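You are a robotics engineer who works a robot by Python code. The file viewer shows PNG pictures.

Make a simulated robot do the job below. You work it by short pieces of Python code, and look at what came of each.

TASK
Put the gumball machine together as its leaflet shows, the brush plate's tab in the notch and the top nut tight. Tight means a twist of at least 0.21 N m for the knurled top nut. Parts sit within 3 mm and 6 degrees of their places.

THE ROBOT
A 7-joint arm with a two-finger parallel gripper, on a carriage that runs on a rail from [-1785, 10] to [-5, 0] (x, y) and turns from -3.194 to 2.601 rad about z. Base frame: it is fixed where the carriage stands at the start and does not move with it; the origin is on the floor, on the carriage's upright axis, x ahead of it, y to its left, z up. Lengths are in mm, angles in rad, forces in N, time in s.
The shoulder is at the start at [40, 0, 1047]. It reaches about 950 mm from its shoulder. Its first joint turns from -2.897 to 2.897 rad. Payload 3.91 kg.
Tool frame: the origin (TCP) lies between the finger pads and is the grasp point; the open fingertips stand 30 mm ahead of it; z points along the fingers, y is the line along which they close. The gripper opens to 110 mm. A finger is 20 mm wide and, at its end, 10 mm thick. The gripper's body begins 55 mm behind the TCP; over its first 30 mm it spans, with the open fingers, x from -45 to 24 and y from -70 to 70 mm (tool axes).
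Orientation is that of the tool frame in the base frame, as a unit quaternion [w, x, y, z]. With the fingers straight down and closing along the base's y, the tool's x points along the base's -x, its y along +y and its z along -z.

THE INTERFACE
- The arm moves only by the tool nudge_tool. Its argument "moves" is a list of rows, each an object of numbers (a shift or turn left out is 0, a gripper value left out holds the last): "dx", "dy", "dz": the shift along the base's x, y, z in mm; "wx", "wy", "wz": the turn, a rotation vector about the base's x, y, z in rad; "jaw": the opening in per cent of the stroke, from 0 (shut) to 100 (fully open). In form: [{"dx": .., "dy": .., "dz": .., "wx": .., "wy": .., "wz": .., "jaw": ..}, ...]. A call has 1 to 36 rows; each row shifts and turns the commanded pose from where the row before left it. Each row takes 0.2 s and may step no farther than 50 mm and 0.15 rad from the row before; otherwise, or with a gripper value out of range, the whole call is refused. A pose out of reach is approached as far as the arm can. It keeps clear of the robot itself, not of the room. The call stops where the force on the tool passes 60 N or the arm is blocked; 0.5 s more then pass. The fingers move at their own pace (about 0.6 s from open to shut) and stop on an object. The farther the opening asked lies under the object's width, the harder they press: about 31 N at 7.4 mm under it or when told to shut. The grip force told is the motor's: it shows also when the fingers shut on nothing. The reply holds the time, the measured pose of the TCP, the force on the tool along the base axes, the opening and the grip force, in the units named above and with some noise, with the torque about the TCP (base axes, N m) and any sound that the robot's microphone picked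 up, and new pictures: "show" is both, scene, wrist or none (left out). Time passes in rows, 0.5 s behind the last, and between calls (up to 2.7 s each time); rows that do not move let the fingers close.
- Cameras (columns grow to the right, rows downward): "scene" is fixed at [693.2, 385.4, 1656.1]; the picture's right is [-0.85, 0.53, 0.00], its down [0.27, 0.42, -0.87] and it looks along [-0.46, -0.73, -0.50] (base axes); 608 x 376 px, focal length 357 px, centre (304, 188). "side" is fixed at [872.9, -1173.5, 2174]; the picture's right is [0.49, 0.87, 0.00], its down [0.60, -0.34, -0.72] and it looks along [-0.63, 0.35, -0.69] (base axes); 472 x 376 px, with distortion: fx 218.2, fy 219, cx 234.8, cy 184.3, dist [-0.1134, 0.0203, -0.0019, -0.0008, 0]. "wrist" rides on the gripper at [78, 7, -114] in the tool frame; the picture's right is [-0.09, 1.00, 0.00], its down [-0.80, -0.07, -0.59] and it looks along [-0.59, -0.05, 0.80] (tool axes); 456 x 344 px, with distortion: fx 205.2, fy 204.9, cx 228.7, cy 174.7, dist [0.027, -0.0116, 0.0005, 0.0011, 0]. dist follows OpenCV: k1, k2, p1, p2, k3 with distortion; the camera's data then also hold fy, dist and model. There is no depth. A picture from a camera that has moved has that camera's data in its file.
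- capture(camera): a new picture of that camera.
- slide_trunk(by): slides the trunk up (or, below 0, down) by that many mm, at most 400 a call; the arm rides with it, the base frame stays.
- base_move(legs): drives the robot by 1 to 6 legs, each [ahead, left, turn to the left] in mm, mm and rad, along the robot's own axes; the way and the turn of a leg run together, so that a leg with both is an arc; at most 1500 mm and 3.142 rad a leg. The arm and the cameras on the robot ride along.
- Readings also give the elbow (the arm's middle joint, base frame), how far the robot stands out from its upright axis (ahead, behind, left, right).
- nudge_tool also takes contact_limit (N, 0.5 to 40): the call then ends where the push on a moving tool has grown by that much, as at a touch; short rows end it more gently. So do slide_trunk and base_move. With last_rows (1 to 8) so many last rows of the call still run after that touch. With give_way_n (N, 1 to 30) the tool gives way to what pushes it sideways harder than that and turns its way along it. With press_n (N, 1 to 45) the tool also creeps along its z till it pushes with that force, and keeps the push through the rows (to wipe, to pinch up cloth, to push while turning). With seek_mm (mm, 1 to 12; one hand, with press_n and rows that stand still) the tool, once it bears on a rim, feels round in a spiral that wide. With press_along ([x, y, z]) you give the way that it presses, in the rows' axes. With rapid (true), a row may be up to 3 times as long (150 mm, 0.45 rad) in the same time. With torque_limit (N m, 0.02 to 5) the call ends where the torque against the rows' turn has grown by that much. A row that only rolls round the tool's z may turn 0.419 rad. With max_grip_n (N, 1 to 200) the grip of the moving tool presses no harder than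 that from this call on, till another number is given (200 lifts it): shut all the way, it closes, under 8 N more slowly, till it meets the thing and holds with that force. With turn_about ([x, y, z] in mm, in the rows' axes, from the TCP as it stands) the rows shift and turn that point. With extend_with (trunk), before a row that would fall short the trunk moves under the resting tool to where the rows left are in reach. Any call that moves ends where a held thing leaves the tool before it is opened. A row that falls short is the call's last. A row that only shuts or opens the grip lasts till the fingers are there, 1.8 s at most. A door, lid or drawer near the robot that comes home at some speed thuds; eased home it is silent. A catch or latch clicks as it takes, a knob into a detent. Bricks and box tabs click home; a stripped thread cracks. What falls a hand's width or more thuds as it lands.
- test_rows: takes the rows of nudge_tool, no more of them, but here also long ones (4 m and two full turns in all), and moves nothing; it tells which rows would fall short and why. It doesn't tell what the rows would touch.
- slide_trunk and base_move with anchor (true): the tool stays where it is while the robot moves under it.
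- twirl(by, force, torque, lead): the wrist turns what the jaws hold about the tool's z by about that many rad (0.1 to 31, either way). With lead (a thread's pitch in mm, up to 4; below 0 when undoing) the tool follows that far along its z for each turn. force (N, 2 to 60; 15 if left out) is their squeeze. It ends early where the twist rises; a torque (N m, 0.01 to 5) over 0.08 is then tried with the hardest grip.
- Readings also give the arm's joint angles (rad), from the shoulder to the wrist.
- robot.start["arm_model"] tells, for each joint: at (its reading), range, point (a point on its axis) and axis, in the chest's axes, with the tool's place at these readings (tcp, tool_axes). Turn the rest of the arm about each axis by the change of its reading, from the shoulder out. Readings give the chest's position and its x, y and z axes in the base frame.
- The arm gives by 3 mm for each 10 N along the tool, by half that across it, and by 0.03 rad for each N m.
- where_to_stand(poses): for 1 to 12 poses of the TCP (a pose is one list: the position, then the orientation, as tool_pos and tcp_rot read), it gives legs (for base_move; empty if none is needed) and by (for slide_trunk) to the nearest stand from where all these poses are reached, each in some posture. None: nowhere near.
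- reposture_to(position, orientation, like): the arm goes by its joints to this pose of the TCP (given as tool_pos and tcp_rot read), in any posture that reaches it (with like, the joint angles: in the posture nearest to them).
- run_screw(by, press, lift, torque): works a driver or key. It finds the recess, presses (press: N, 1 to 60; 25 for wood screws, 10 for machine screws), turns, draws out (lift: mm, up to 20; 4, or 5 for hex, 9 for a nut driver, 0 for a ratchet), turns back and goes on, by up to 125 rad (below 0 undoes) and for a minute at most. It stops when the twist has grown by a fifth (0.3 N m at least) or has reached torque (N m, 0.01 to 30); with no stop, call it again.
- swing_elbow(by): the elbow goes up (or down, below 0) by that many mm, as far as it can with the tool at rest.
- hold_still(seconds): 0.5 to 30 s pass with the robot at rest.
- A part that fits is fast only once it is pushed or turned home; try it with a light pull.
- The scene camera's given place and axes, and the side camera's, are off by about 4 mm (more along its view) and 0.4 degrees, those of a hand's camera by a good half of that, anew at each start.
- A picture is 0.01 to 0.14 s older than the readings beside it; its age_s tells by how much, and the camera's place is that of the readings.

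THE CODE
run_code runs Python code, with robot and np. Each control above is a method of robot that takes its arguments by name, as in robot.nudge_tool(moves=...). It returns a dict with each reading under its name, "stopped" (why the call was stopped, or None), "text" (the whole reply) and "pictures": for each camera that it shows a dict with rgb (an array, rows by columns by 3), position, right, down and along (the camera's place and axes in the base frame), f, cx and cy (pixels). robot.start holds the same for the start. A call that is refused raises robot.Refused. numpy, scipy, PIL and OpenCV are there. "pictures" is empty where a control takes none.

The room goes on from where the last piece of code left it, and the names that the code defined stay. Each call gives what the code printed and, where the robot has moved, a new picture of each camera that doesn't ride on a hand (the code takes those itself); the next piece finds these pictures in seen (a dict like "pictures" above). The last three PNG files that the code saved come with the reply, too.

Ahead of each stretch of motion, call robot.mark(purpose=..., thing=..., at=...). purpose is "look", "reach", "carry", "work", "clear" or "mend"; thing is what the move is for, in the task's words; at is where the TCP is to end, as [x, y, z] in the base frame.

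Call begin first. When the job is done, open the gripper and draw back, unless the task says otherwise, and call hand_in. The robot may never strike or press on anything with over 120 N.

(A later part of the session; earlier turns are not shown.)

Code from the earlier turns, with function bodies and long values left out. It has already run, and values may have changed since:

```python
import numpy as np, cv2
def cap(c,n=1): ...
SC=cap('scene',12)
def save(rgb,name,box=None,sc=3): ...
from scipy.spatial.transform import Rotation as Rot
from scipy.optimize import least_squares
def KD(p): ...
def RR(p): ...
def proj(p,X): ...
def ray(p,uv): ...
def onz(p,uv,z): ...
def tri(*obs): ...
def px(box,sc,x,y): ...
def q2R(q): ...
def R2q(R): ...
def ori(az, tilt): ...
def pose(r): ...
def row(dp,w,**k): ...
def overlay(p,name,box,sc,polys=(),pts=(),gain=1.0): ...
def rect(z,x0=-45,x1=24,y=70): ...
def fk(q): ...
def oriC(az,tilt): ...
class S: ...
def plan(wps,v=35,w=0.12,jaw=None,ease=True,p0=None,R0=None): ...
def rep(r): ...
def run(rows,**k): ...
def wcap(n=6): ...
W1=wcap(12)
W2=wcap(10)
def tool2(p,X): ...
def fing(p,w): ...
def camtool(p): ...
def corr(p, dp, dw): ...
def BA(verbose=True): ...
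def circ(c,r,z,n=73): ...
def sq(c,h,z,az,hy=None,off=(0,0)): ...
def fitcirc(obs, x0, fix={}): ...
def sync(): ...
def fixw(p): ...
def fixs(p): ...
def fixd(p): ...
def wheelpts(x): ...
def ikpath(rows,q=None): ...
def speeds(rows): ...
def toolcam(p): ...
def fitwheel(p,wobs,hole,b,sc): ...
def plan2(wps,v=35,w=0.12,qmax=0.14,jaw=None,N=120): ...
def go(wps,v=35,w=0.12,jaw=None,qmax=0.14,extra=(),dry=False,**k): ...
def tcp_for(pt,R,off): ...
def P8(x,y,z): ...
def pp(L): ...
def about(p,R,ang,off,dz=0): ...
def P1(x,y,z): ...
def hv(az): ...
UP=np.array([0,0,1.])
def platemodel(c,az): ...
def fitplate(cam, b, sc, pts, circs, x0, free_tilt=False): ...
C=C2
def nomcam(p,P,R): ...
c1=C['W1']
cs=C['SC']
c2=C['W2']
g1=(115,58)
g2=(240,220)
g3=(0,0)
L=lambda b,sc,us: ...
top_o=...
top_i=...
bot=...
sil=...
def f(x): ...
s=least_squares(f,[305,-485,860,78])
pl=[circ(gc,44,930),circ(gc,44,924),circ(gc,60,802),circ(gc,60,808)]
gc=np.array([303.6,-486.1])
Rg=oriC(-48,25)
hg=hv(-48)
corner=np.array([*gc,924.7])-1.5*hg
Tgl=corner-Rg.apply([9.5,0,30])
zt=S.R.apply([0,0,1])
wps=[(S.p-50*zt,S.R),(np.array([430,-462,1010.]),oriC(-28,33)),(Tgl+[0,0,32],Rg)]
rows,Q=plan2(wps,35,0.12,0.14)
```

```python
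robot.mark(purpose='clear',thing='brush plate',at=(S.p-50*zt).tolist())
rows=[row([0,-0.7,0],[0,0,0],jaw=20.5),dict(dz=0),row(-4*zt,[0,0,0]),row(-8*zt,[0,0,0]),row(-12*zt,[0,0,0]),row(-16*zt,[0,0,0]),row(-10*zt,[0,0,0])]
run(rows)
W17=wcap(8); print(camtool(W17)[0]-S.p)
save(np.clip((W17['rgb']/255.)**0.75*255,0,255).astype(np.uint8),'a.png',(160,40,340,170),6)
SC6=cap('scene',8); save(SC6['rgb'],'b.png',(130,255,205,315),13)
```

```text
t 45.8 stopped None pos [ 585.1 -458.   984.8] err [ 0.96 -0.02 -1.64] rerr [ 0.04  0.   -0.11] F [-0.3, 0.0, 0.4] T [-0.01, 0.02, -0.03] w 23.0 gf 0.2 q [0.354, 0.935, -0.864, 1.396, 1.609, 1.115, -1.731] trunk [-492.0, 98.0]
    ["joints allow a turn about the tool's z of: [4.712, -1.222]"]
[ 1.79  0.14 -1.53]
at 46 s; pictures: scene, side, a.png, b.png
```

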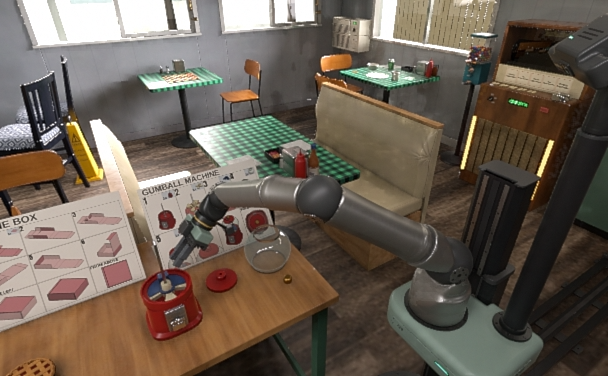

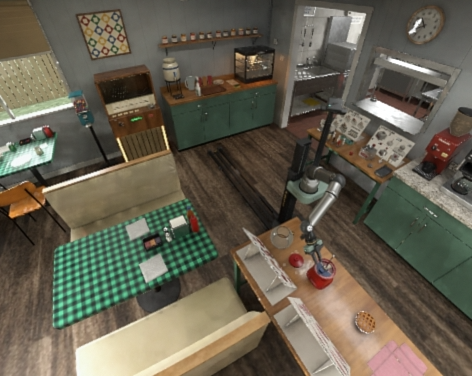

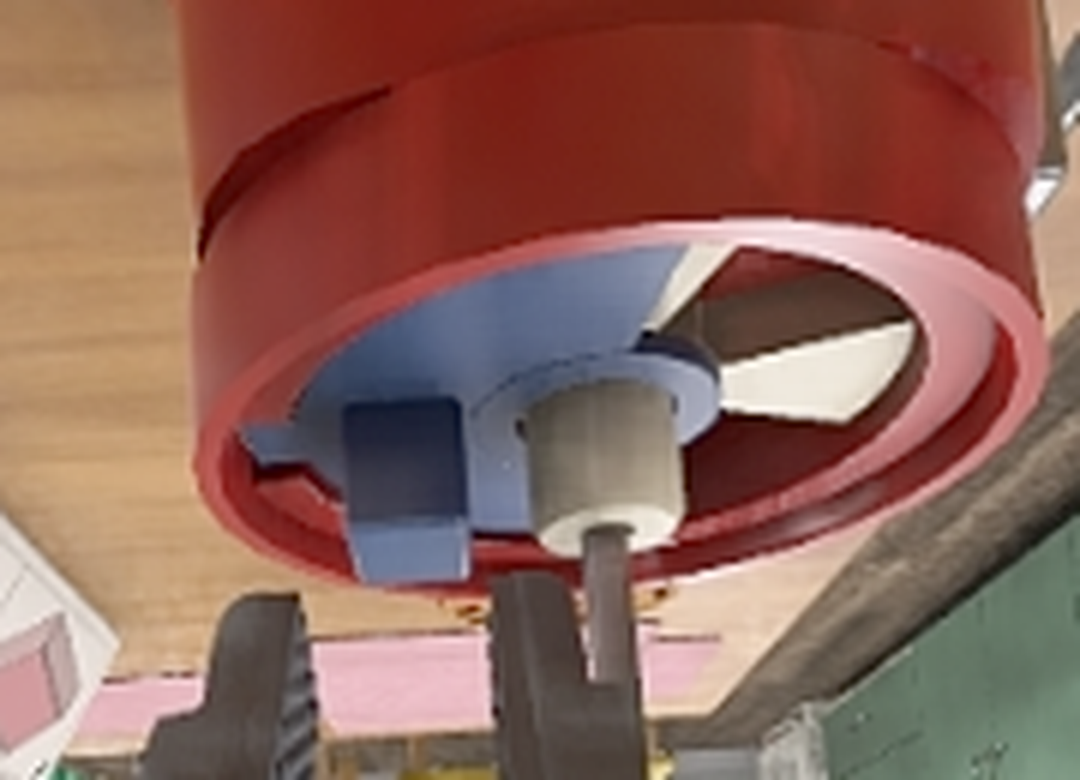

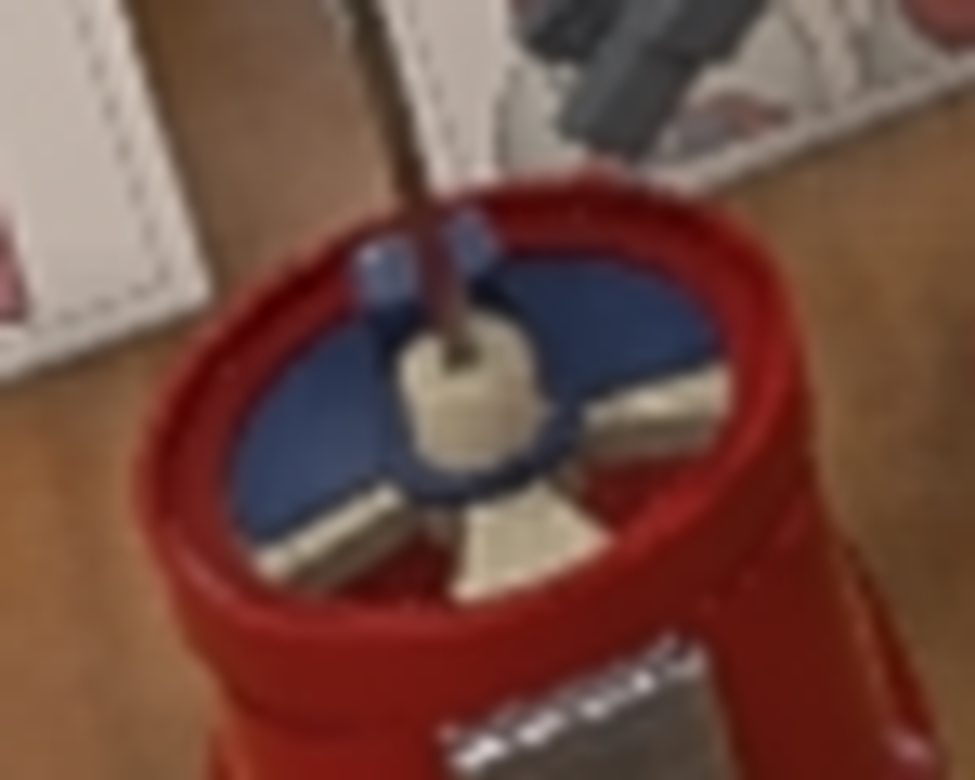

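```python
S.p=0.5*camtool(W17)[0]+0.5*W17['tp']
robot.mark(purpose='reach',thing='globe',at=Tgl.tolist())
rows,Q=plan2([(np.array([430,-462,1010.]),oriC(-28,33)),(Tgl+[0,0,30],Rg)],32,0.11,0.14)
rows[1]['jaw']=100
print(robot.test_rows(moves=rows)['text']); run(rows)
W18=wcap(10); print(camtool(W18)[0]-S.p)
overlay(fixw(W18),'a.png',(110,0,370,200),4.5,[circ(gc,45,929.7),circ(gc,45,924),circ(gc,60,802)])
save(W18['rgb'],'b.png',(150,70,310,170),7)
```

```text
every row is in reach
t 48.5 stopped None pos [ 298.6 -480.8  987.4] err [-1.27  1.16  1.5 ] rerr [-0.14 -0.02 -0.53] F [-0.1, -0.2, -0.3] T [0.01, 0.01, -0.01] w 110.1 gf 0.0 q [0.19, 0.775, -1.285, 1.948, 1.312, 0.913, -1.243] trunk [-492.0, 98.0]
    ["joints allow a turn about the tool's z of: [4.189, -3.665]"]
[-0.85  0.11  1.39]
at 48 s; pictures: scene, side, a.png, b.png
```

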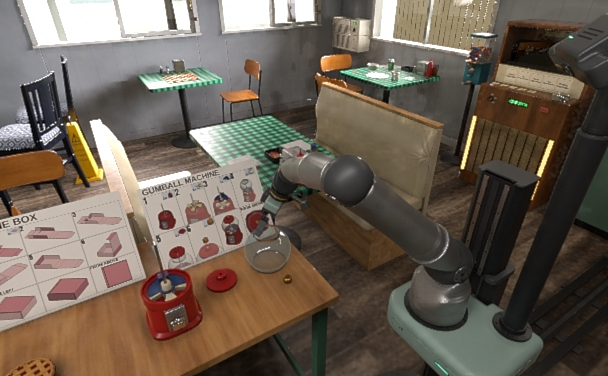

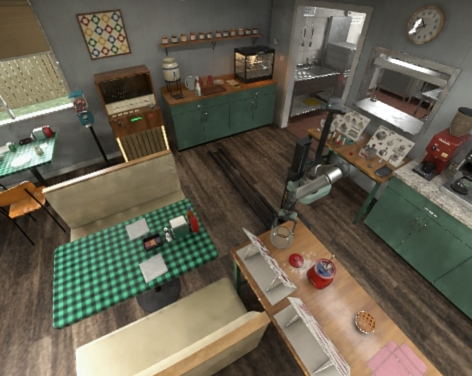

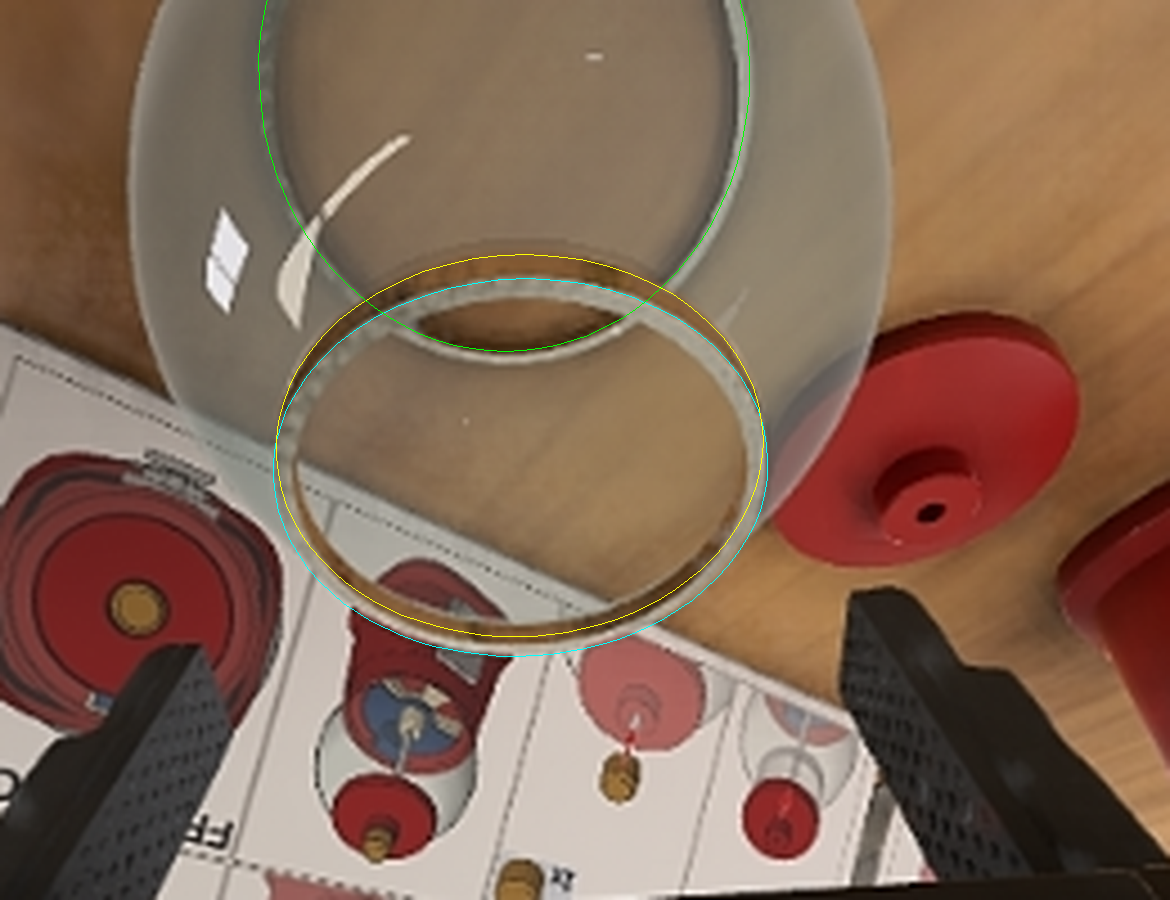

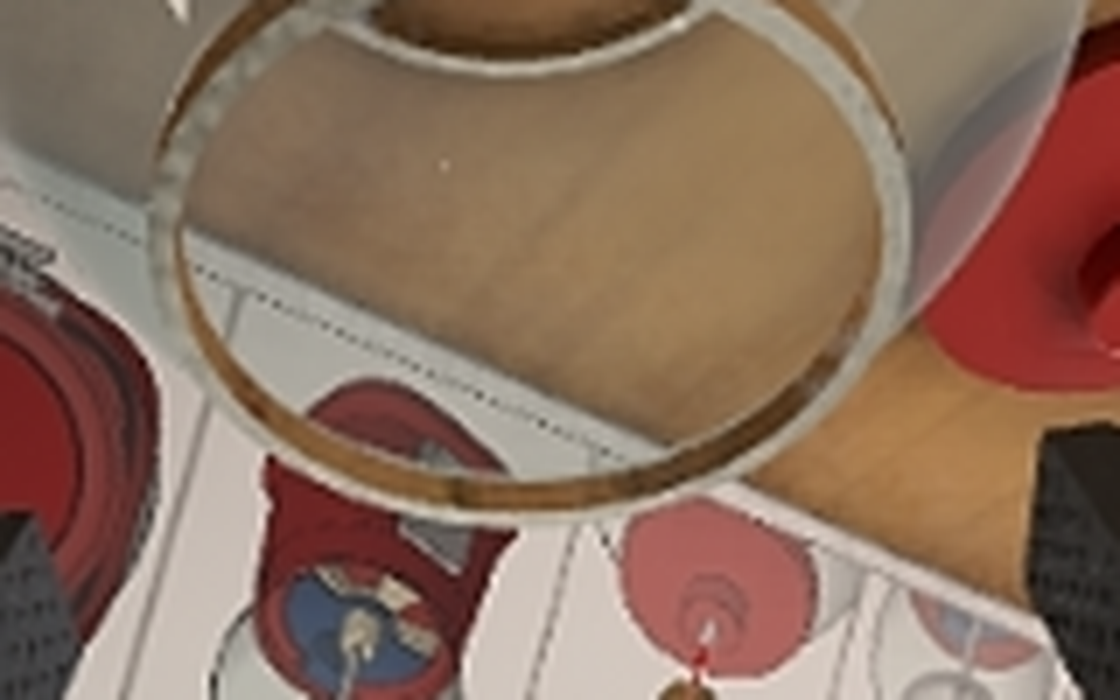

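```python
rows=plan2([(S.p+[0.9,-0.4,-31.7],Rg)],10)[0]+[dict(dz=0),dict(jaw=86),dict(jaw=0)]
run(rows)
W19=wcap(10); print(camtool(W19)[0]-S.p)
overlay(fixw(W19),'a.png',(110,50,370,220),4.5,[circ(gc,45,929.7),circ(gc,45,924)])
```

```text
t 51.0 stopped None pos [ 299.8 -481.6  955.4] err [-0.97  0.76  1.2 ] rerr [ 0.    0.04 -0.51] F [-0.5, -0.7, -0.1] T [0.03, -0.05, -0.02] w 87.9 gf 30.8 q [0.23, 0.805, -1.213, 1.969, 1.382, 0.867, -1.304] trunk [-492.0, 98.0]
    ['mean force: [-0.29, -0.44, 0.07]', "joints allow a turn about the tool's z of: [4.189, -1.745]"]
[-1.46 -0.48  1.26]
at 51 s; pictures: scene, side, a.png
```

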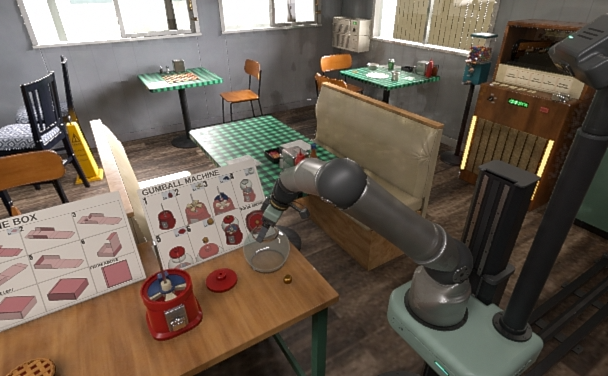

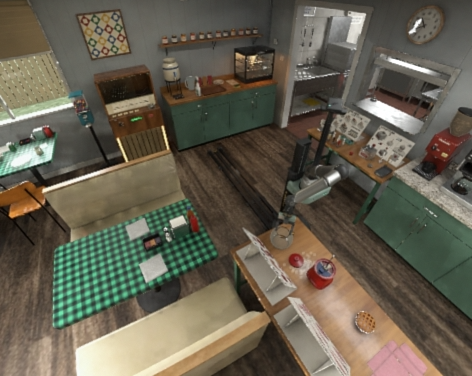

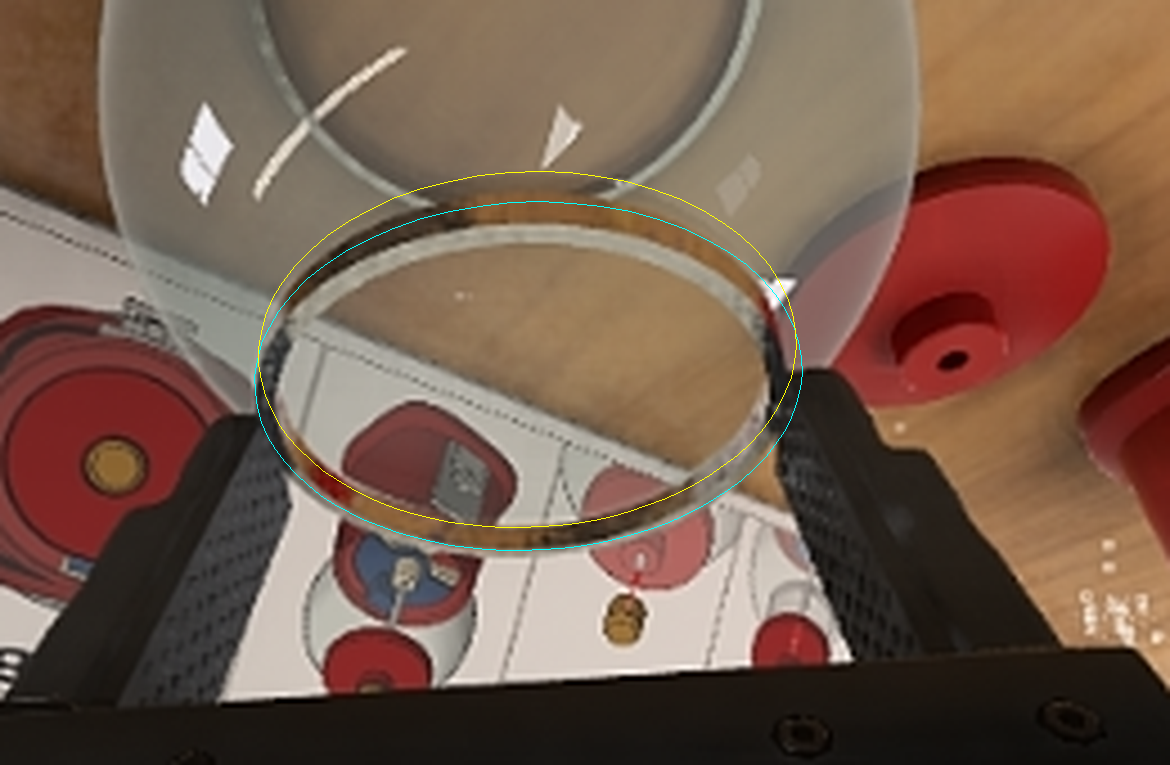

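```python
save(W19['rgb'],'a.png',(155,85,305,180),8)
save(W18['rgb'],'b.png',(160,48,290,152),9)
SC7=cap('scene',8); save(np.hstack([SC['rgb'][215:280,238:298],SC7['rgb'][215:280,238:298]]),'c.png',None,10)
```

```text
at 51 s; pictures: a.png, b.png, c.png
```

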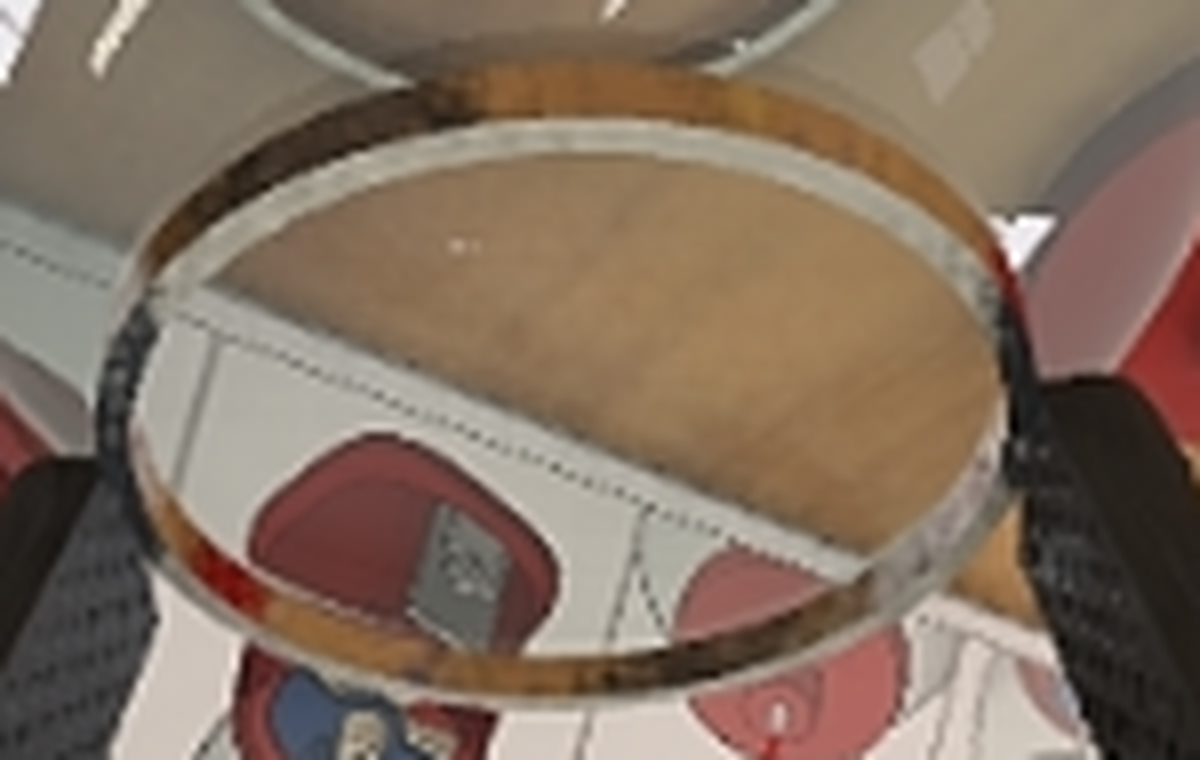

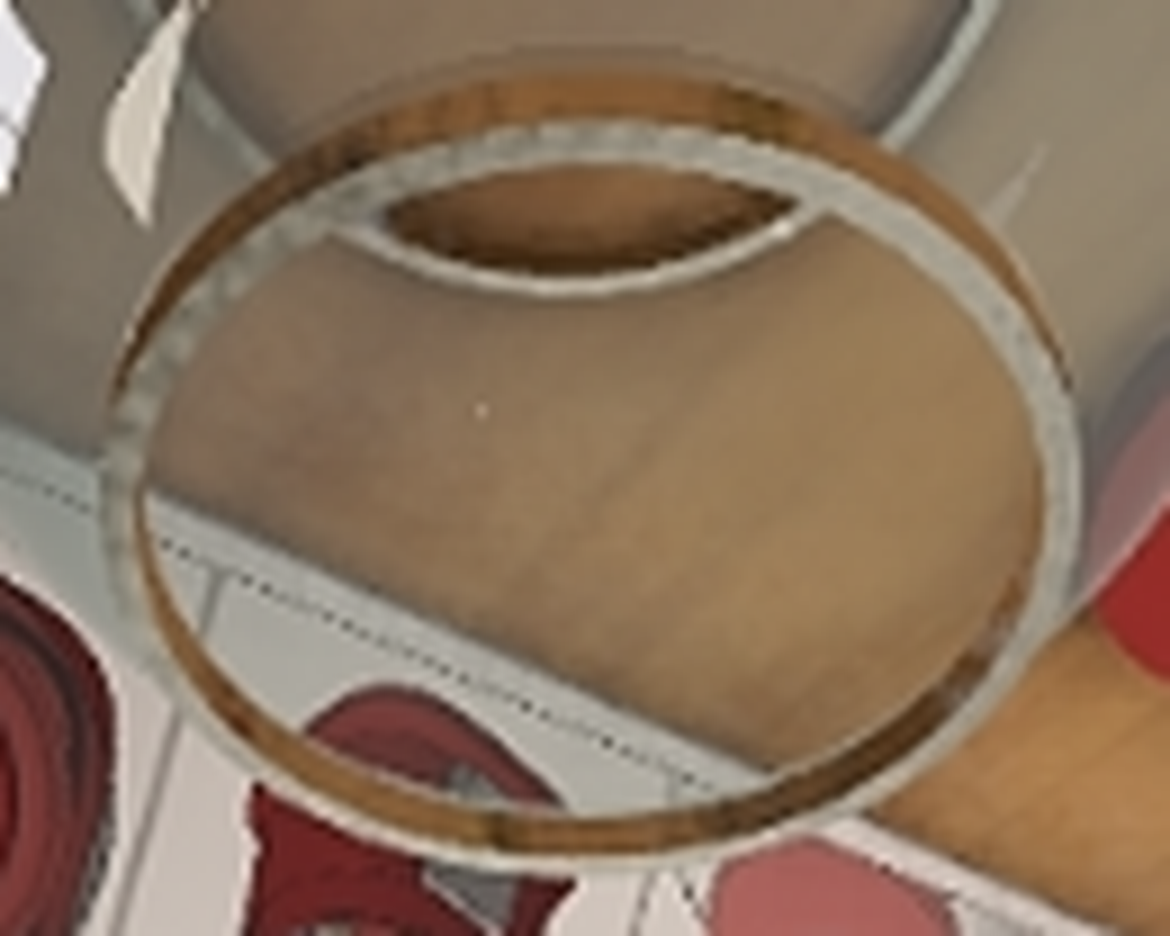

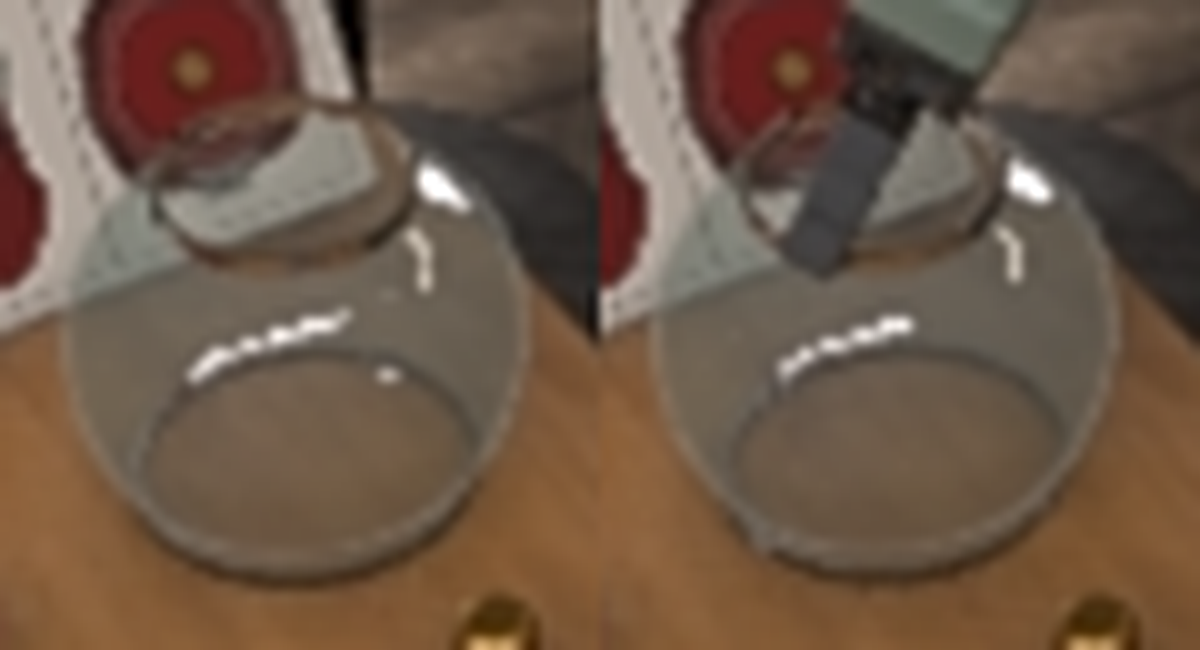

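```python
o18=L((160,48),9,[(103,490),(130,375),(250,235),(420,145),(600,117),(800,150),(980,260),(1060,385),(1082,510),(1040,660),(880,803),(700,860),(560,871),(380,840),(250,780)])
i18=L((160,48),9,[(135,510),(200,330),(330,230),(600,160),(830,210),(1000,365),(1046,520),(980,680),(800,810),(560,855),(330,800),(180,650)])
o19=L((155,85),8,[(160,285),(280,195),(420,140),(600,117),(800,155),(950,245),(1020,490),(940,595),(760,675),(550,709),(360,685),(240,635),(97,410)])
i19=L((155,85),8,[(210,283),(380,187),(590,152),(800,195),(950,290),(870,600),(720,665),(540,695),(350,668),(200,590)])
def fit2(cam,o,i,fixr=None,tilt=False):
    def f(x):
        R=Rot.from_rotvec([x[5],x[6],0]) if tilt else Rot.identity()
        r=[]
        for us,rad in ((o,x[3]),(i,x[4])):
            c=proj(cam,x[:3]+R.apply(circ([0,0],rad,0,2881)));r+=[np.min(np.linalg.norm(c-u,axis=1)) for u in us]
        return np.r_[r,(x[3]-45)*10]
    s=least_squares(f,np.r_[cam['guess'],45,41.5,[0.001,0.001] if tilt else []],diff_step=1e-5)
    print(s.x[:5],np.degrees(s.x[5:]),np.sqrt(np.mean(s.fun**2)));return s.x
c=fixw(W18);c['guess']=[303.6,-486,930];fit2(c,o18,i18);fit2(c,o18,i18,tilt=True)
c=nomcam(W19,S.p,S.R);c['guess']=[305,-488,929];xg=fit2(c,o19,i19);fit2(c,o19,i19,tilt=True)
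cor=S.p+S.R.apply([9.5,0,30]);d=xg[:3]-cor;print('collar top centre rel. to tip corner: fwd',d@hg,'side',d@hv(42),'up',d[2])
```

```text
[ 303.81 -486.36  928.42   45.     41.69] [] 0.41494674700926976
[ 303.93 -486.55  928.17   45.     41.7 ] [ 0.11 -0.57] 0.39003409299386693
[ 307.28 -490.48  926.88   45.     41.77] [] 0.5678735913196274
[ 307.2  -490.36  926.98   45.     41.74] [-0.22  0.41] 0.5414798194329172
collar top centre rel. to tip corner: fwd 6.319409743473964 side -0.5976450080102474 up 3.875917723250609
at 51 s; pictures: none, as the robot has not moved
```

```python
robot.mark(purpose='mend',thing='globe',at=(S.p+4.3*hg-2*UP).tolist())
d=4.3*hg-2*UP-0.5*hv(42)
run([dict(jaw=89),row(d/2,[0,0,0]),row(d/2,[0,0,0]),dict(dz=0),dict(jaw=0)],max_grip_n=7)
run([dict(jaw=0),dict(jaw=0)],max_grip_n=200)
W20=wcap(10); print(camtool(W20)[0]-S.p)
save(W20['rgb'],'a.png',(155,85,305,180),8)
```

```text
t 53.3 stopped None pos [ 302.6 -486.1  952.7] err [-0.68 -0.21  0.5 ] rerr [ 0.    0.04 -0.51] F [-0.4, 0.0, 0.7] T [0.02, -0.01, 0.01] w 88.2 gf 7.3 q [0.236, 0.82, -1.213, 1.951, 1.389, 0.878, -1.297] trunk [-492.0, 98.0]
    ['mean force: [-0.12, 0.07, 0.08]', "joints allow a turn about the tool's z of: [4.189, -1.745]"]
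t 53.8 stopped None pos [ 302.6 -486.1  952.7] err [-0.68 -0.21  0.5 ] rerr [ 0.    0.04 -0.51] F [-0.2, -0.1, 0.6] T [0.0, 0.0, 0.0] w 87.9 gf 30.5 q [0.236, 0.82, -1.213, 1.953, 1.389, 0.878, -1.297] trunk [-492.0, 98.0]
    ['mean force: [-0.62, -0.13, -0.05]', "joints allow a turn about the tool's z of: [4.189, -1.745]"]
[-1.73  0.16  1.65]
at 54 s; pictures: scene, side, a.png
```

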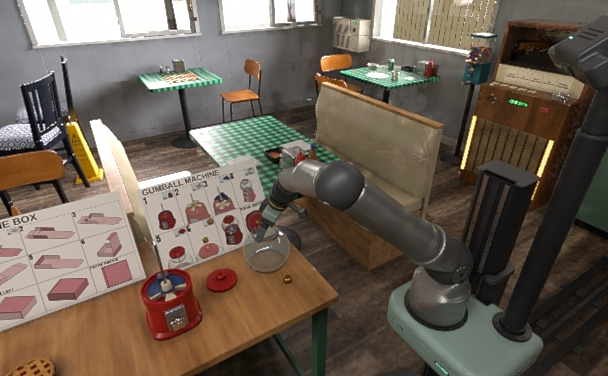

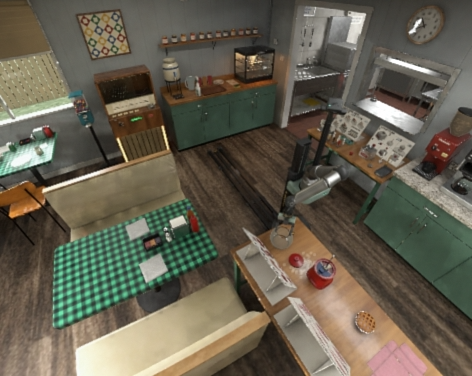

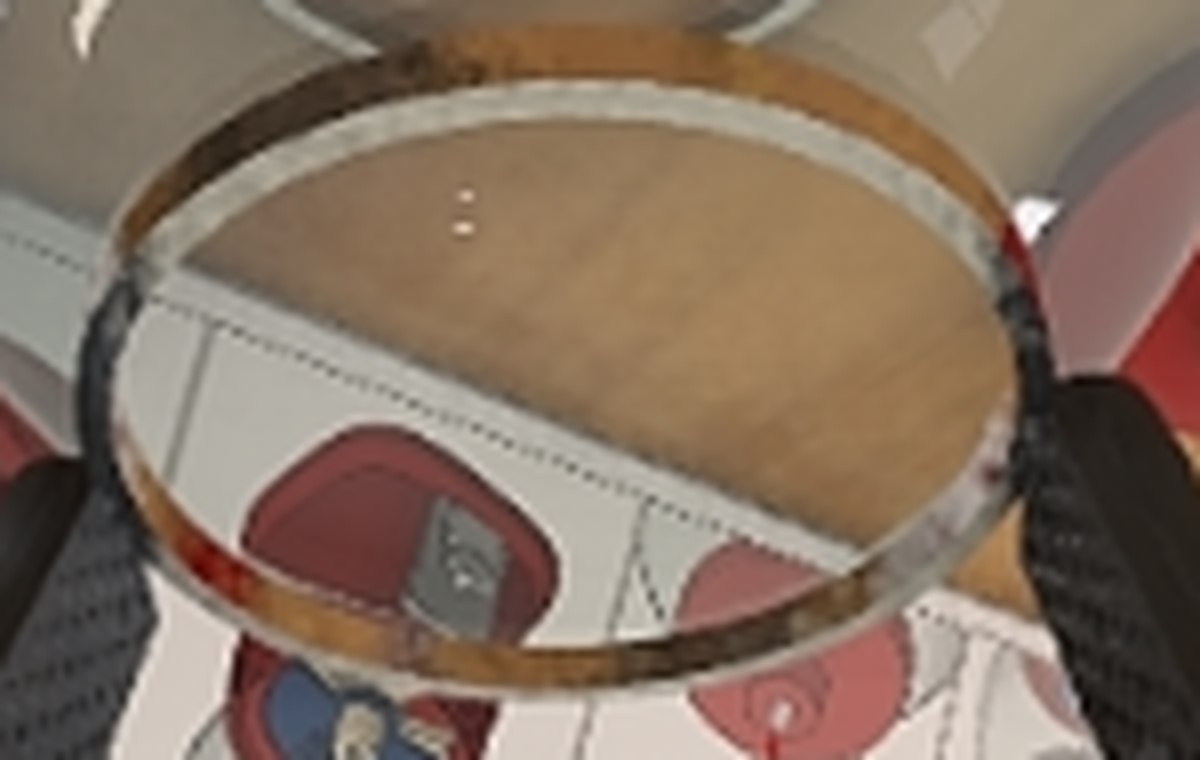

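```python
o20=L((155,85),8,[(135,258),(260,160),(420,100),(600,79),(800,112),(950,195),(1025,485),(940,585),(760,663),(550,700),(360,677),(240,630),(78,390)])
i20=L((155,85),8,[(185,258),(380,150),(590,116),(800,152),(950,245),(870,590),(720,657),(540,687),(350,658),(200,580)])
c=nomcam(W20,S.p,S.R);c['guess']=[306,-489,927];xg=fit2(c,o20,i20)
cor=S.p+S.R.apply([9.5,0,30]);d=xg[:3]-cor;print('fwd',d@hg,'side',d@hv(42),'up',d[2])
offg=S.R.inv().apply(xg[:3]-S.p)
robot.mark(purpose='carry',thing='globe',at=tcp_for([646,-425,1046],oriC(-36,25),offg).tolist())
run([dict(dz=3),dict(dz=5),dict(dz=4),dict(dz=0),dict(dz=0)])
W21=wcap(10)
a=np.vstack([W20['rgb'][40:180,130:330],W21['rgb'][40:180,130:330]]); save(a,'a.png',None,4)
d=np.abs(W20['rgb'].astype(int)-W21['rgb']).sum(2); save(np.clip(d*2,0,255).astype(np.uint8),'b.png',(130,40,330,180),5)
```

```text
[ 306.64 -490.05  926.35   45.     41.72] [] 0.46468686164020057
fwd 1.2727639505012922 side -0.28504109518808846 up 5.3532762797121904
t 54.9 stopped None pos [ 301.2 -485.9  964.6] err [-2.08 -0.01  0.4 ] rerr [ 0.24  0.08 -0.33] F [0.1, -0.4, -1.9] T [0.0, 0.03, -0.01] w 87.9 gf 30.3 q [0.225, 0.803, -1.232, 1.944, 1.356, 0.888, -1.274] trunk [-492.0, 98.0]
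    ['mean force: [-0.1, 0.15, -2.15]', "joints allow a turn about the tool's z of: [4.189, -3.665]"]
at 55 s; pictures: scene, side, a.png, b.png
```

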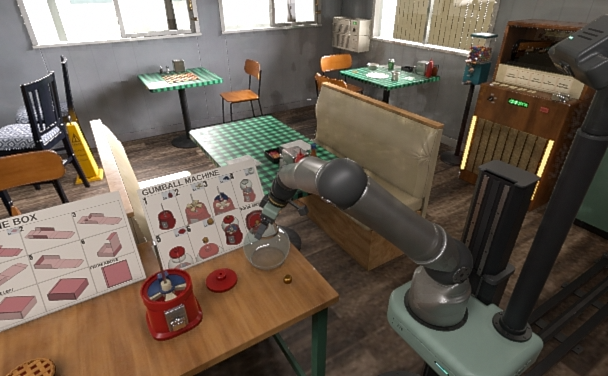

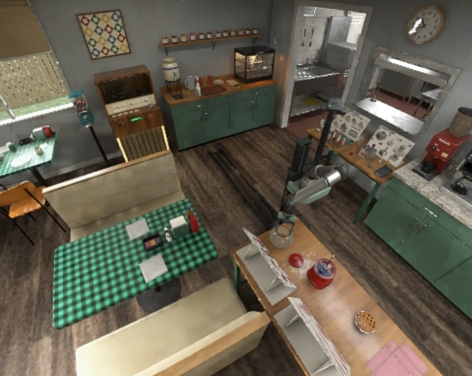

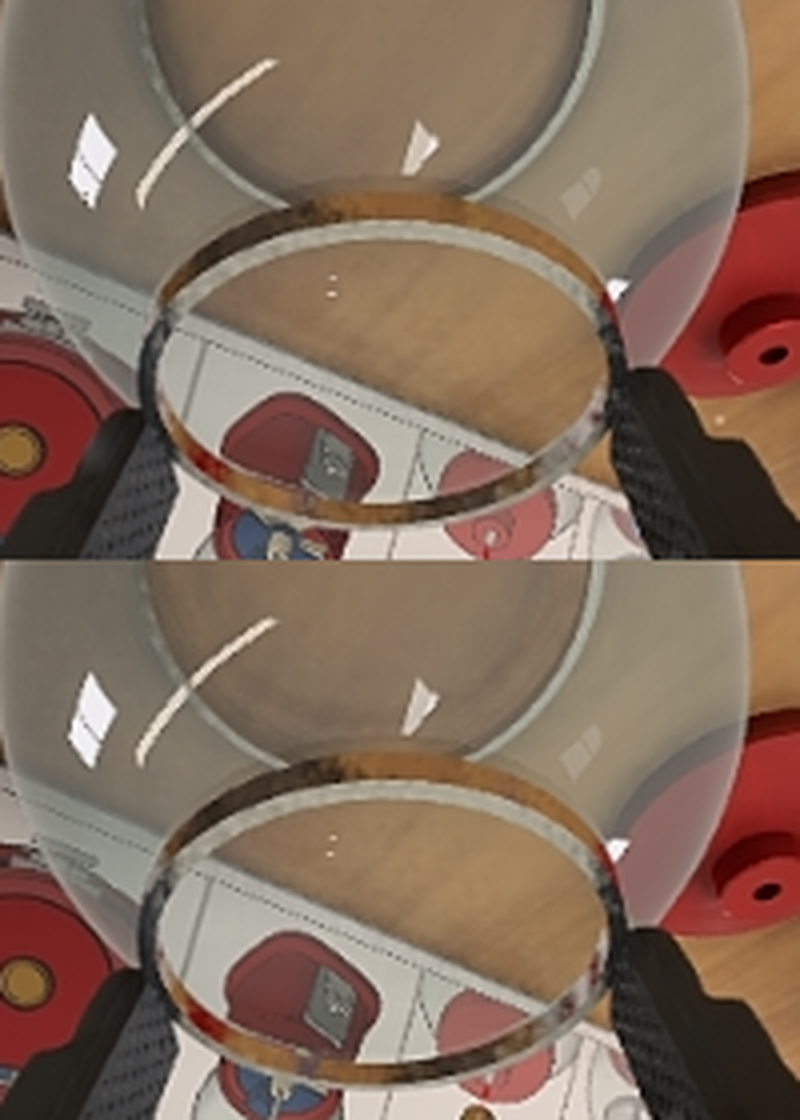

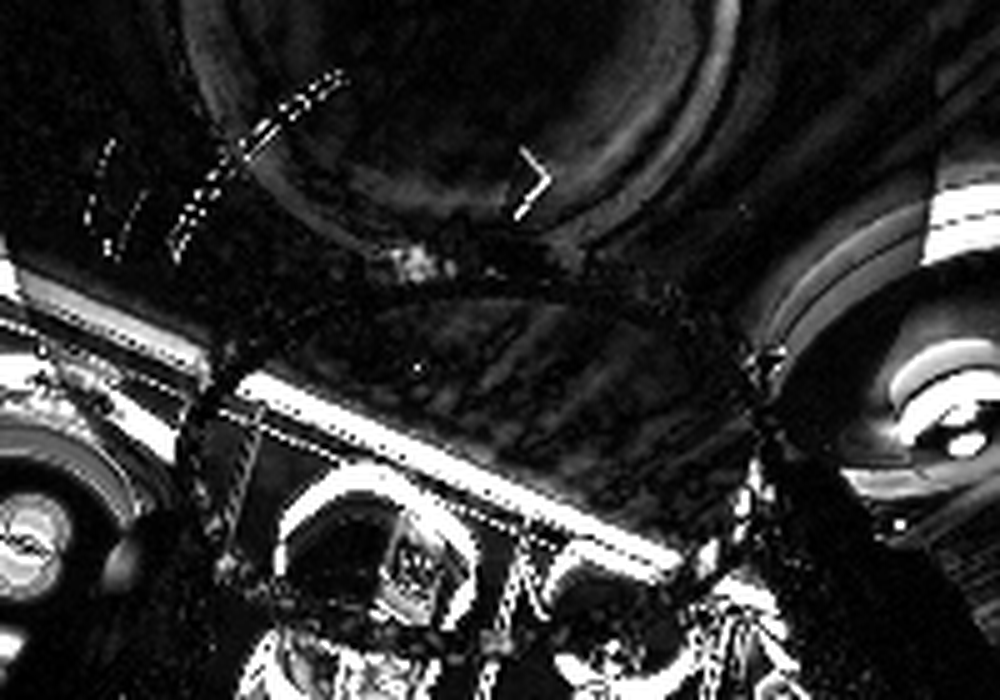

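```python
r=robot.slide_trunk(by=98); S.p=S.p+[0,0,98]; rep(r)
Rg2=oriC(-38,25)
rod=np.array([645.8,-425.3])
wps=[(tcp_for([400,-472,1150],oriC(-45,25),offg),oriC(-45,25)),(tcp_for([520,-448,1218],oriC(-41,25),offg),oriC(-41,25)),(tcp_for([*rod,1222],Rg2,offg),Rg2)]
go(wps,v=25,w=0.08,qmax=0.1)
W22=wcap(8); print(camtool(W22)[0]-S.p)
save(W22['rgb'],'a.png',(110,0,350,200),5)
```

```text
t 56.7 stopped None pos [ 302.5 -486.5 1062.6] err [-0.78 -0.61  0.4 ] rerr [ 0.05  0.14 -0.52] F [0.1, 0.0, -2.2] T [-0.01, 0.02, 0.01] w 87.9 gf 31.0 q [0.222, 0.81, -1.239, 1.943, 1.36, 0.895, -1.272] trunk [-590.0, 0.0]
rows 19 qend [ 0.19  1.01 -1.31  0.81  1.12  1.37 -0.31] qmin [ 0.02  0.77 -1.42  0.81  1.07  0.9  -1.27] qmax [ 0.22  1.01 -1.24  1.94  1.36  1.37 -0.31] min|q6| 0.9
t 60.9 stopped None pos [ 640.3 -421.6 1246.8] err [-1.47  0.19 -1.05] rerr [-0.25  0.25 -0.47] F [-0.3, -0.1, -2.0] T [0.02, -0.02, 0.02] w 87.9 gf 30.9 q [0.18, 1.002, -1.297, 0.822, 1.1, 1.356, -0.311] trunk [-590.0, 0.0]
    ["joints allow a turn about the tool's z of: [3.316, -2.793]"]
[-1.26  0.8  -1.32]
at 61 s; pictures: scene, side, a.png
```

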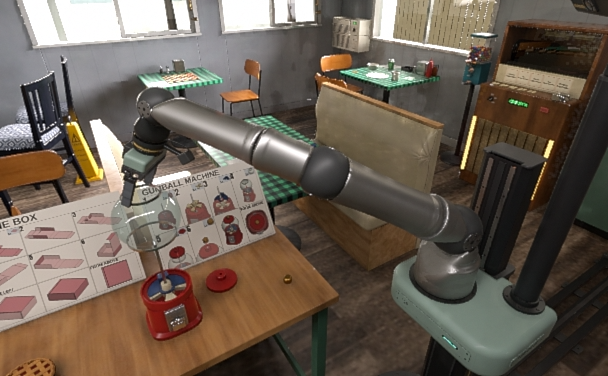

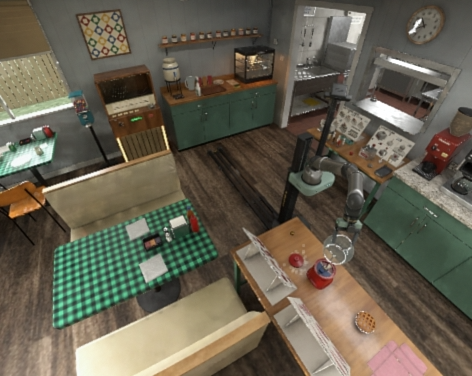

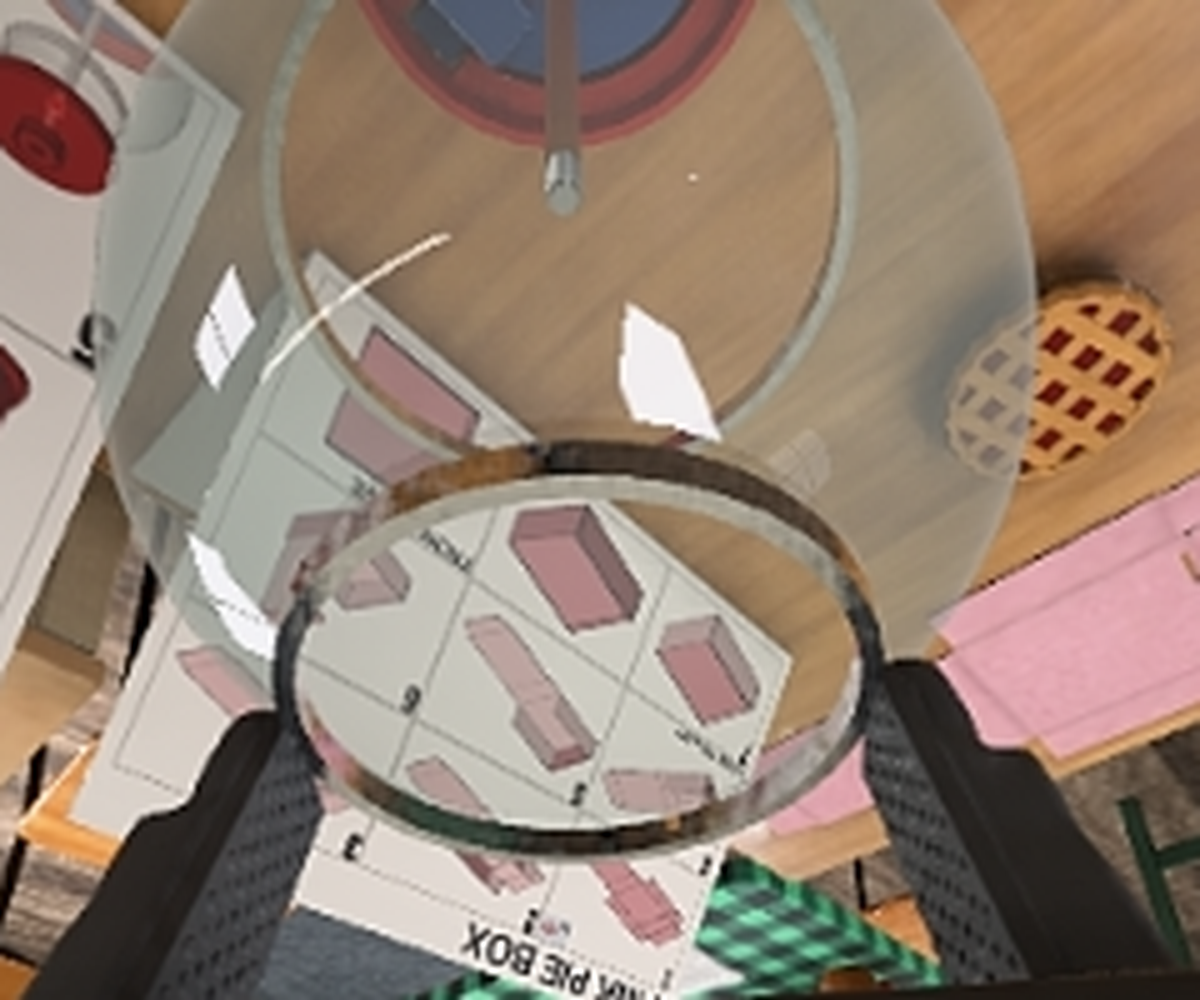

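```python
go([(S.p+[0.5,0,-155],S.R)],v=22,qmax=0.1)
W23=wcap(10); print(camtool(W23)[0]-S.p)
save(W23['rgb'],'a.png',(140,0,310,180),6.5)
SC8=cap('scene',8); save(SC8['rgb'],'b.png',(125,225,210,315),11)
```

```text
rows 9 qend [ 0.07  1.12 -1.21  1.16  1.21  1.07 -0.5 ] qmin [ 0.07  1.   -1.3   0.82  1.1   1.07 -0.5 ] qmax [ 0.18  1.12 -1.21  1.16  1.21  1.36 -0.31] min|q6| 1.07
t 63.0 stopped None pos [ 641.3 -421.3 1093.9] err [-0.97  0.49  1.05] rerr [-0.25  0.25 -0.47] F [0.0, 0.0, -1.9] T [0.06, -0.01, -0.01] w 87.9 gf 30.5 q [0.07, 1.114, -1.206, 1.157, 1.203, 1.061, -0.496] trunk [-590.0, 0.0]
    ["joints allow a turn about the tool's z of: [3.491, -2.618]"]
[-0.72 -0.75  0.48]
at 63 s; pictures: scene, side, a.png, b.png
```

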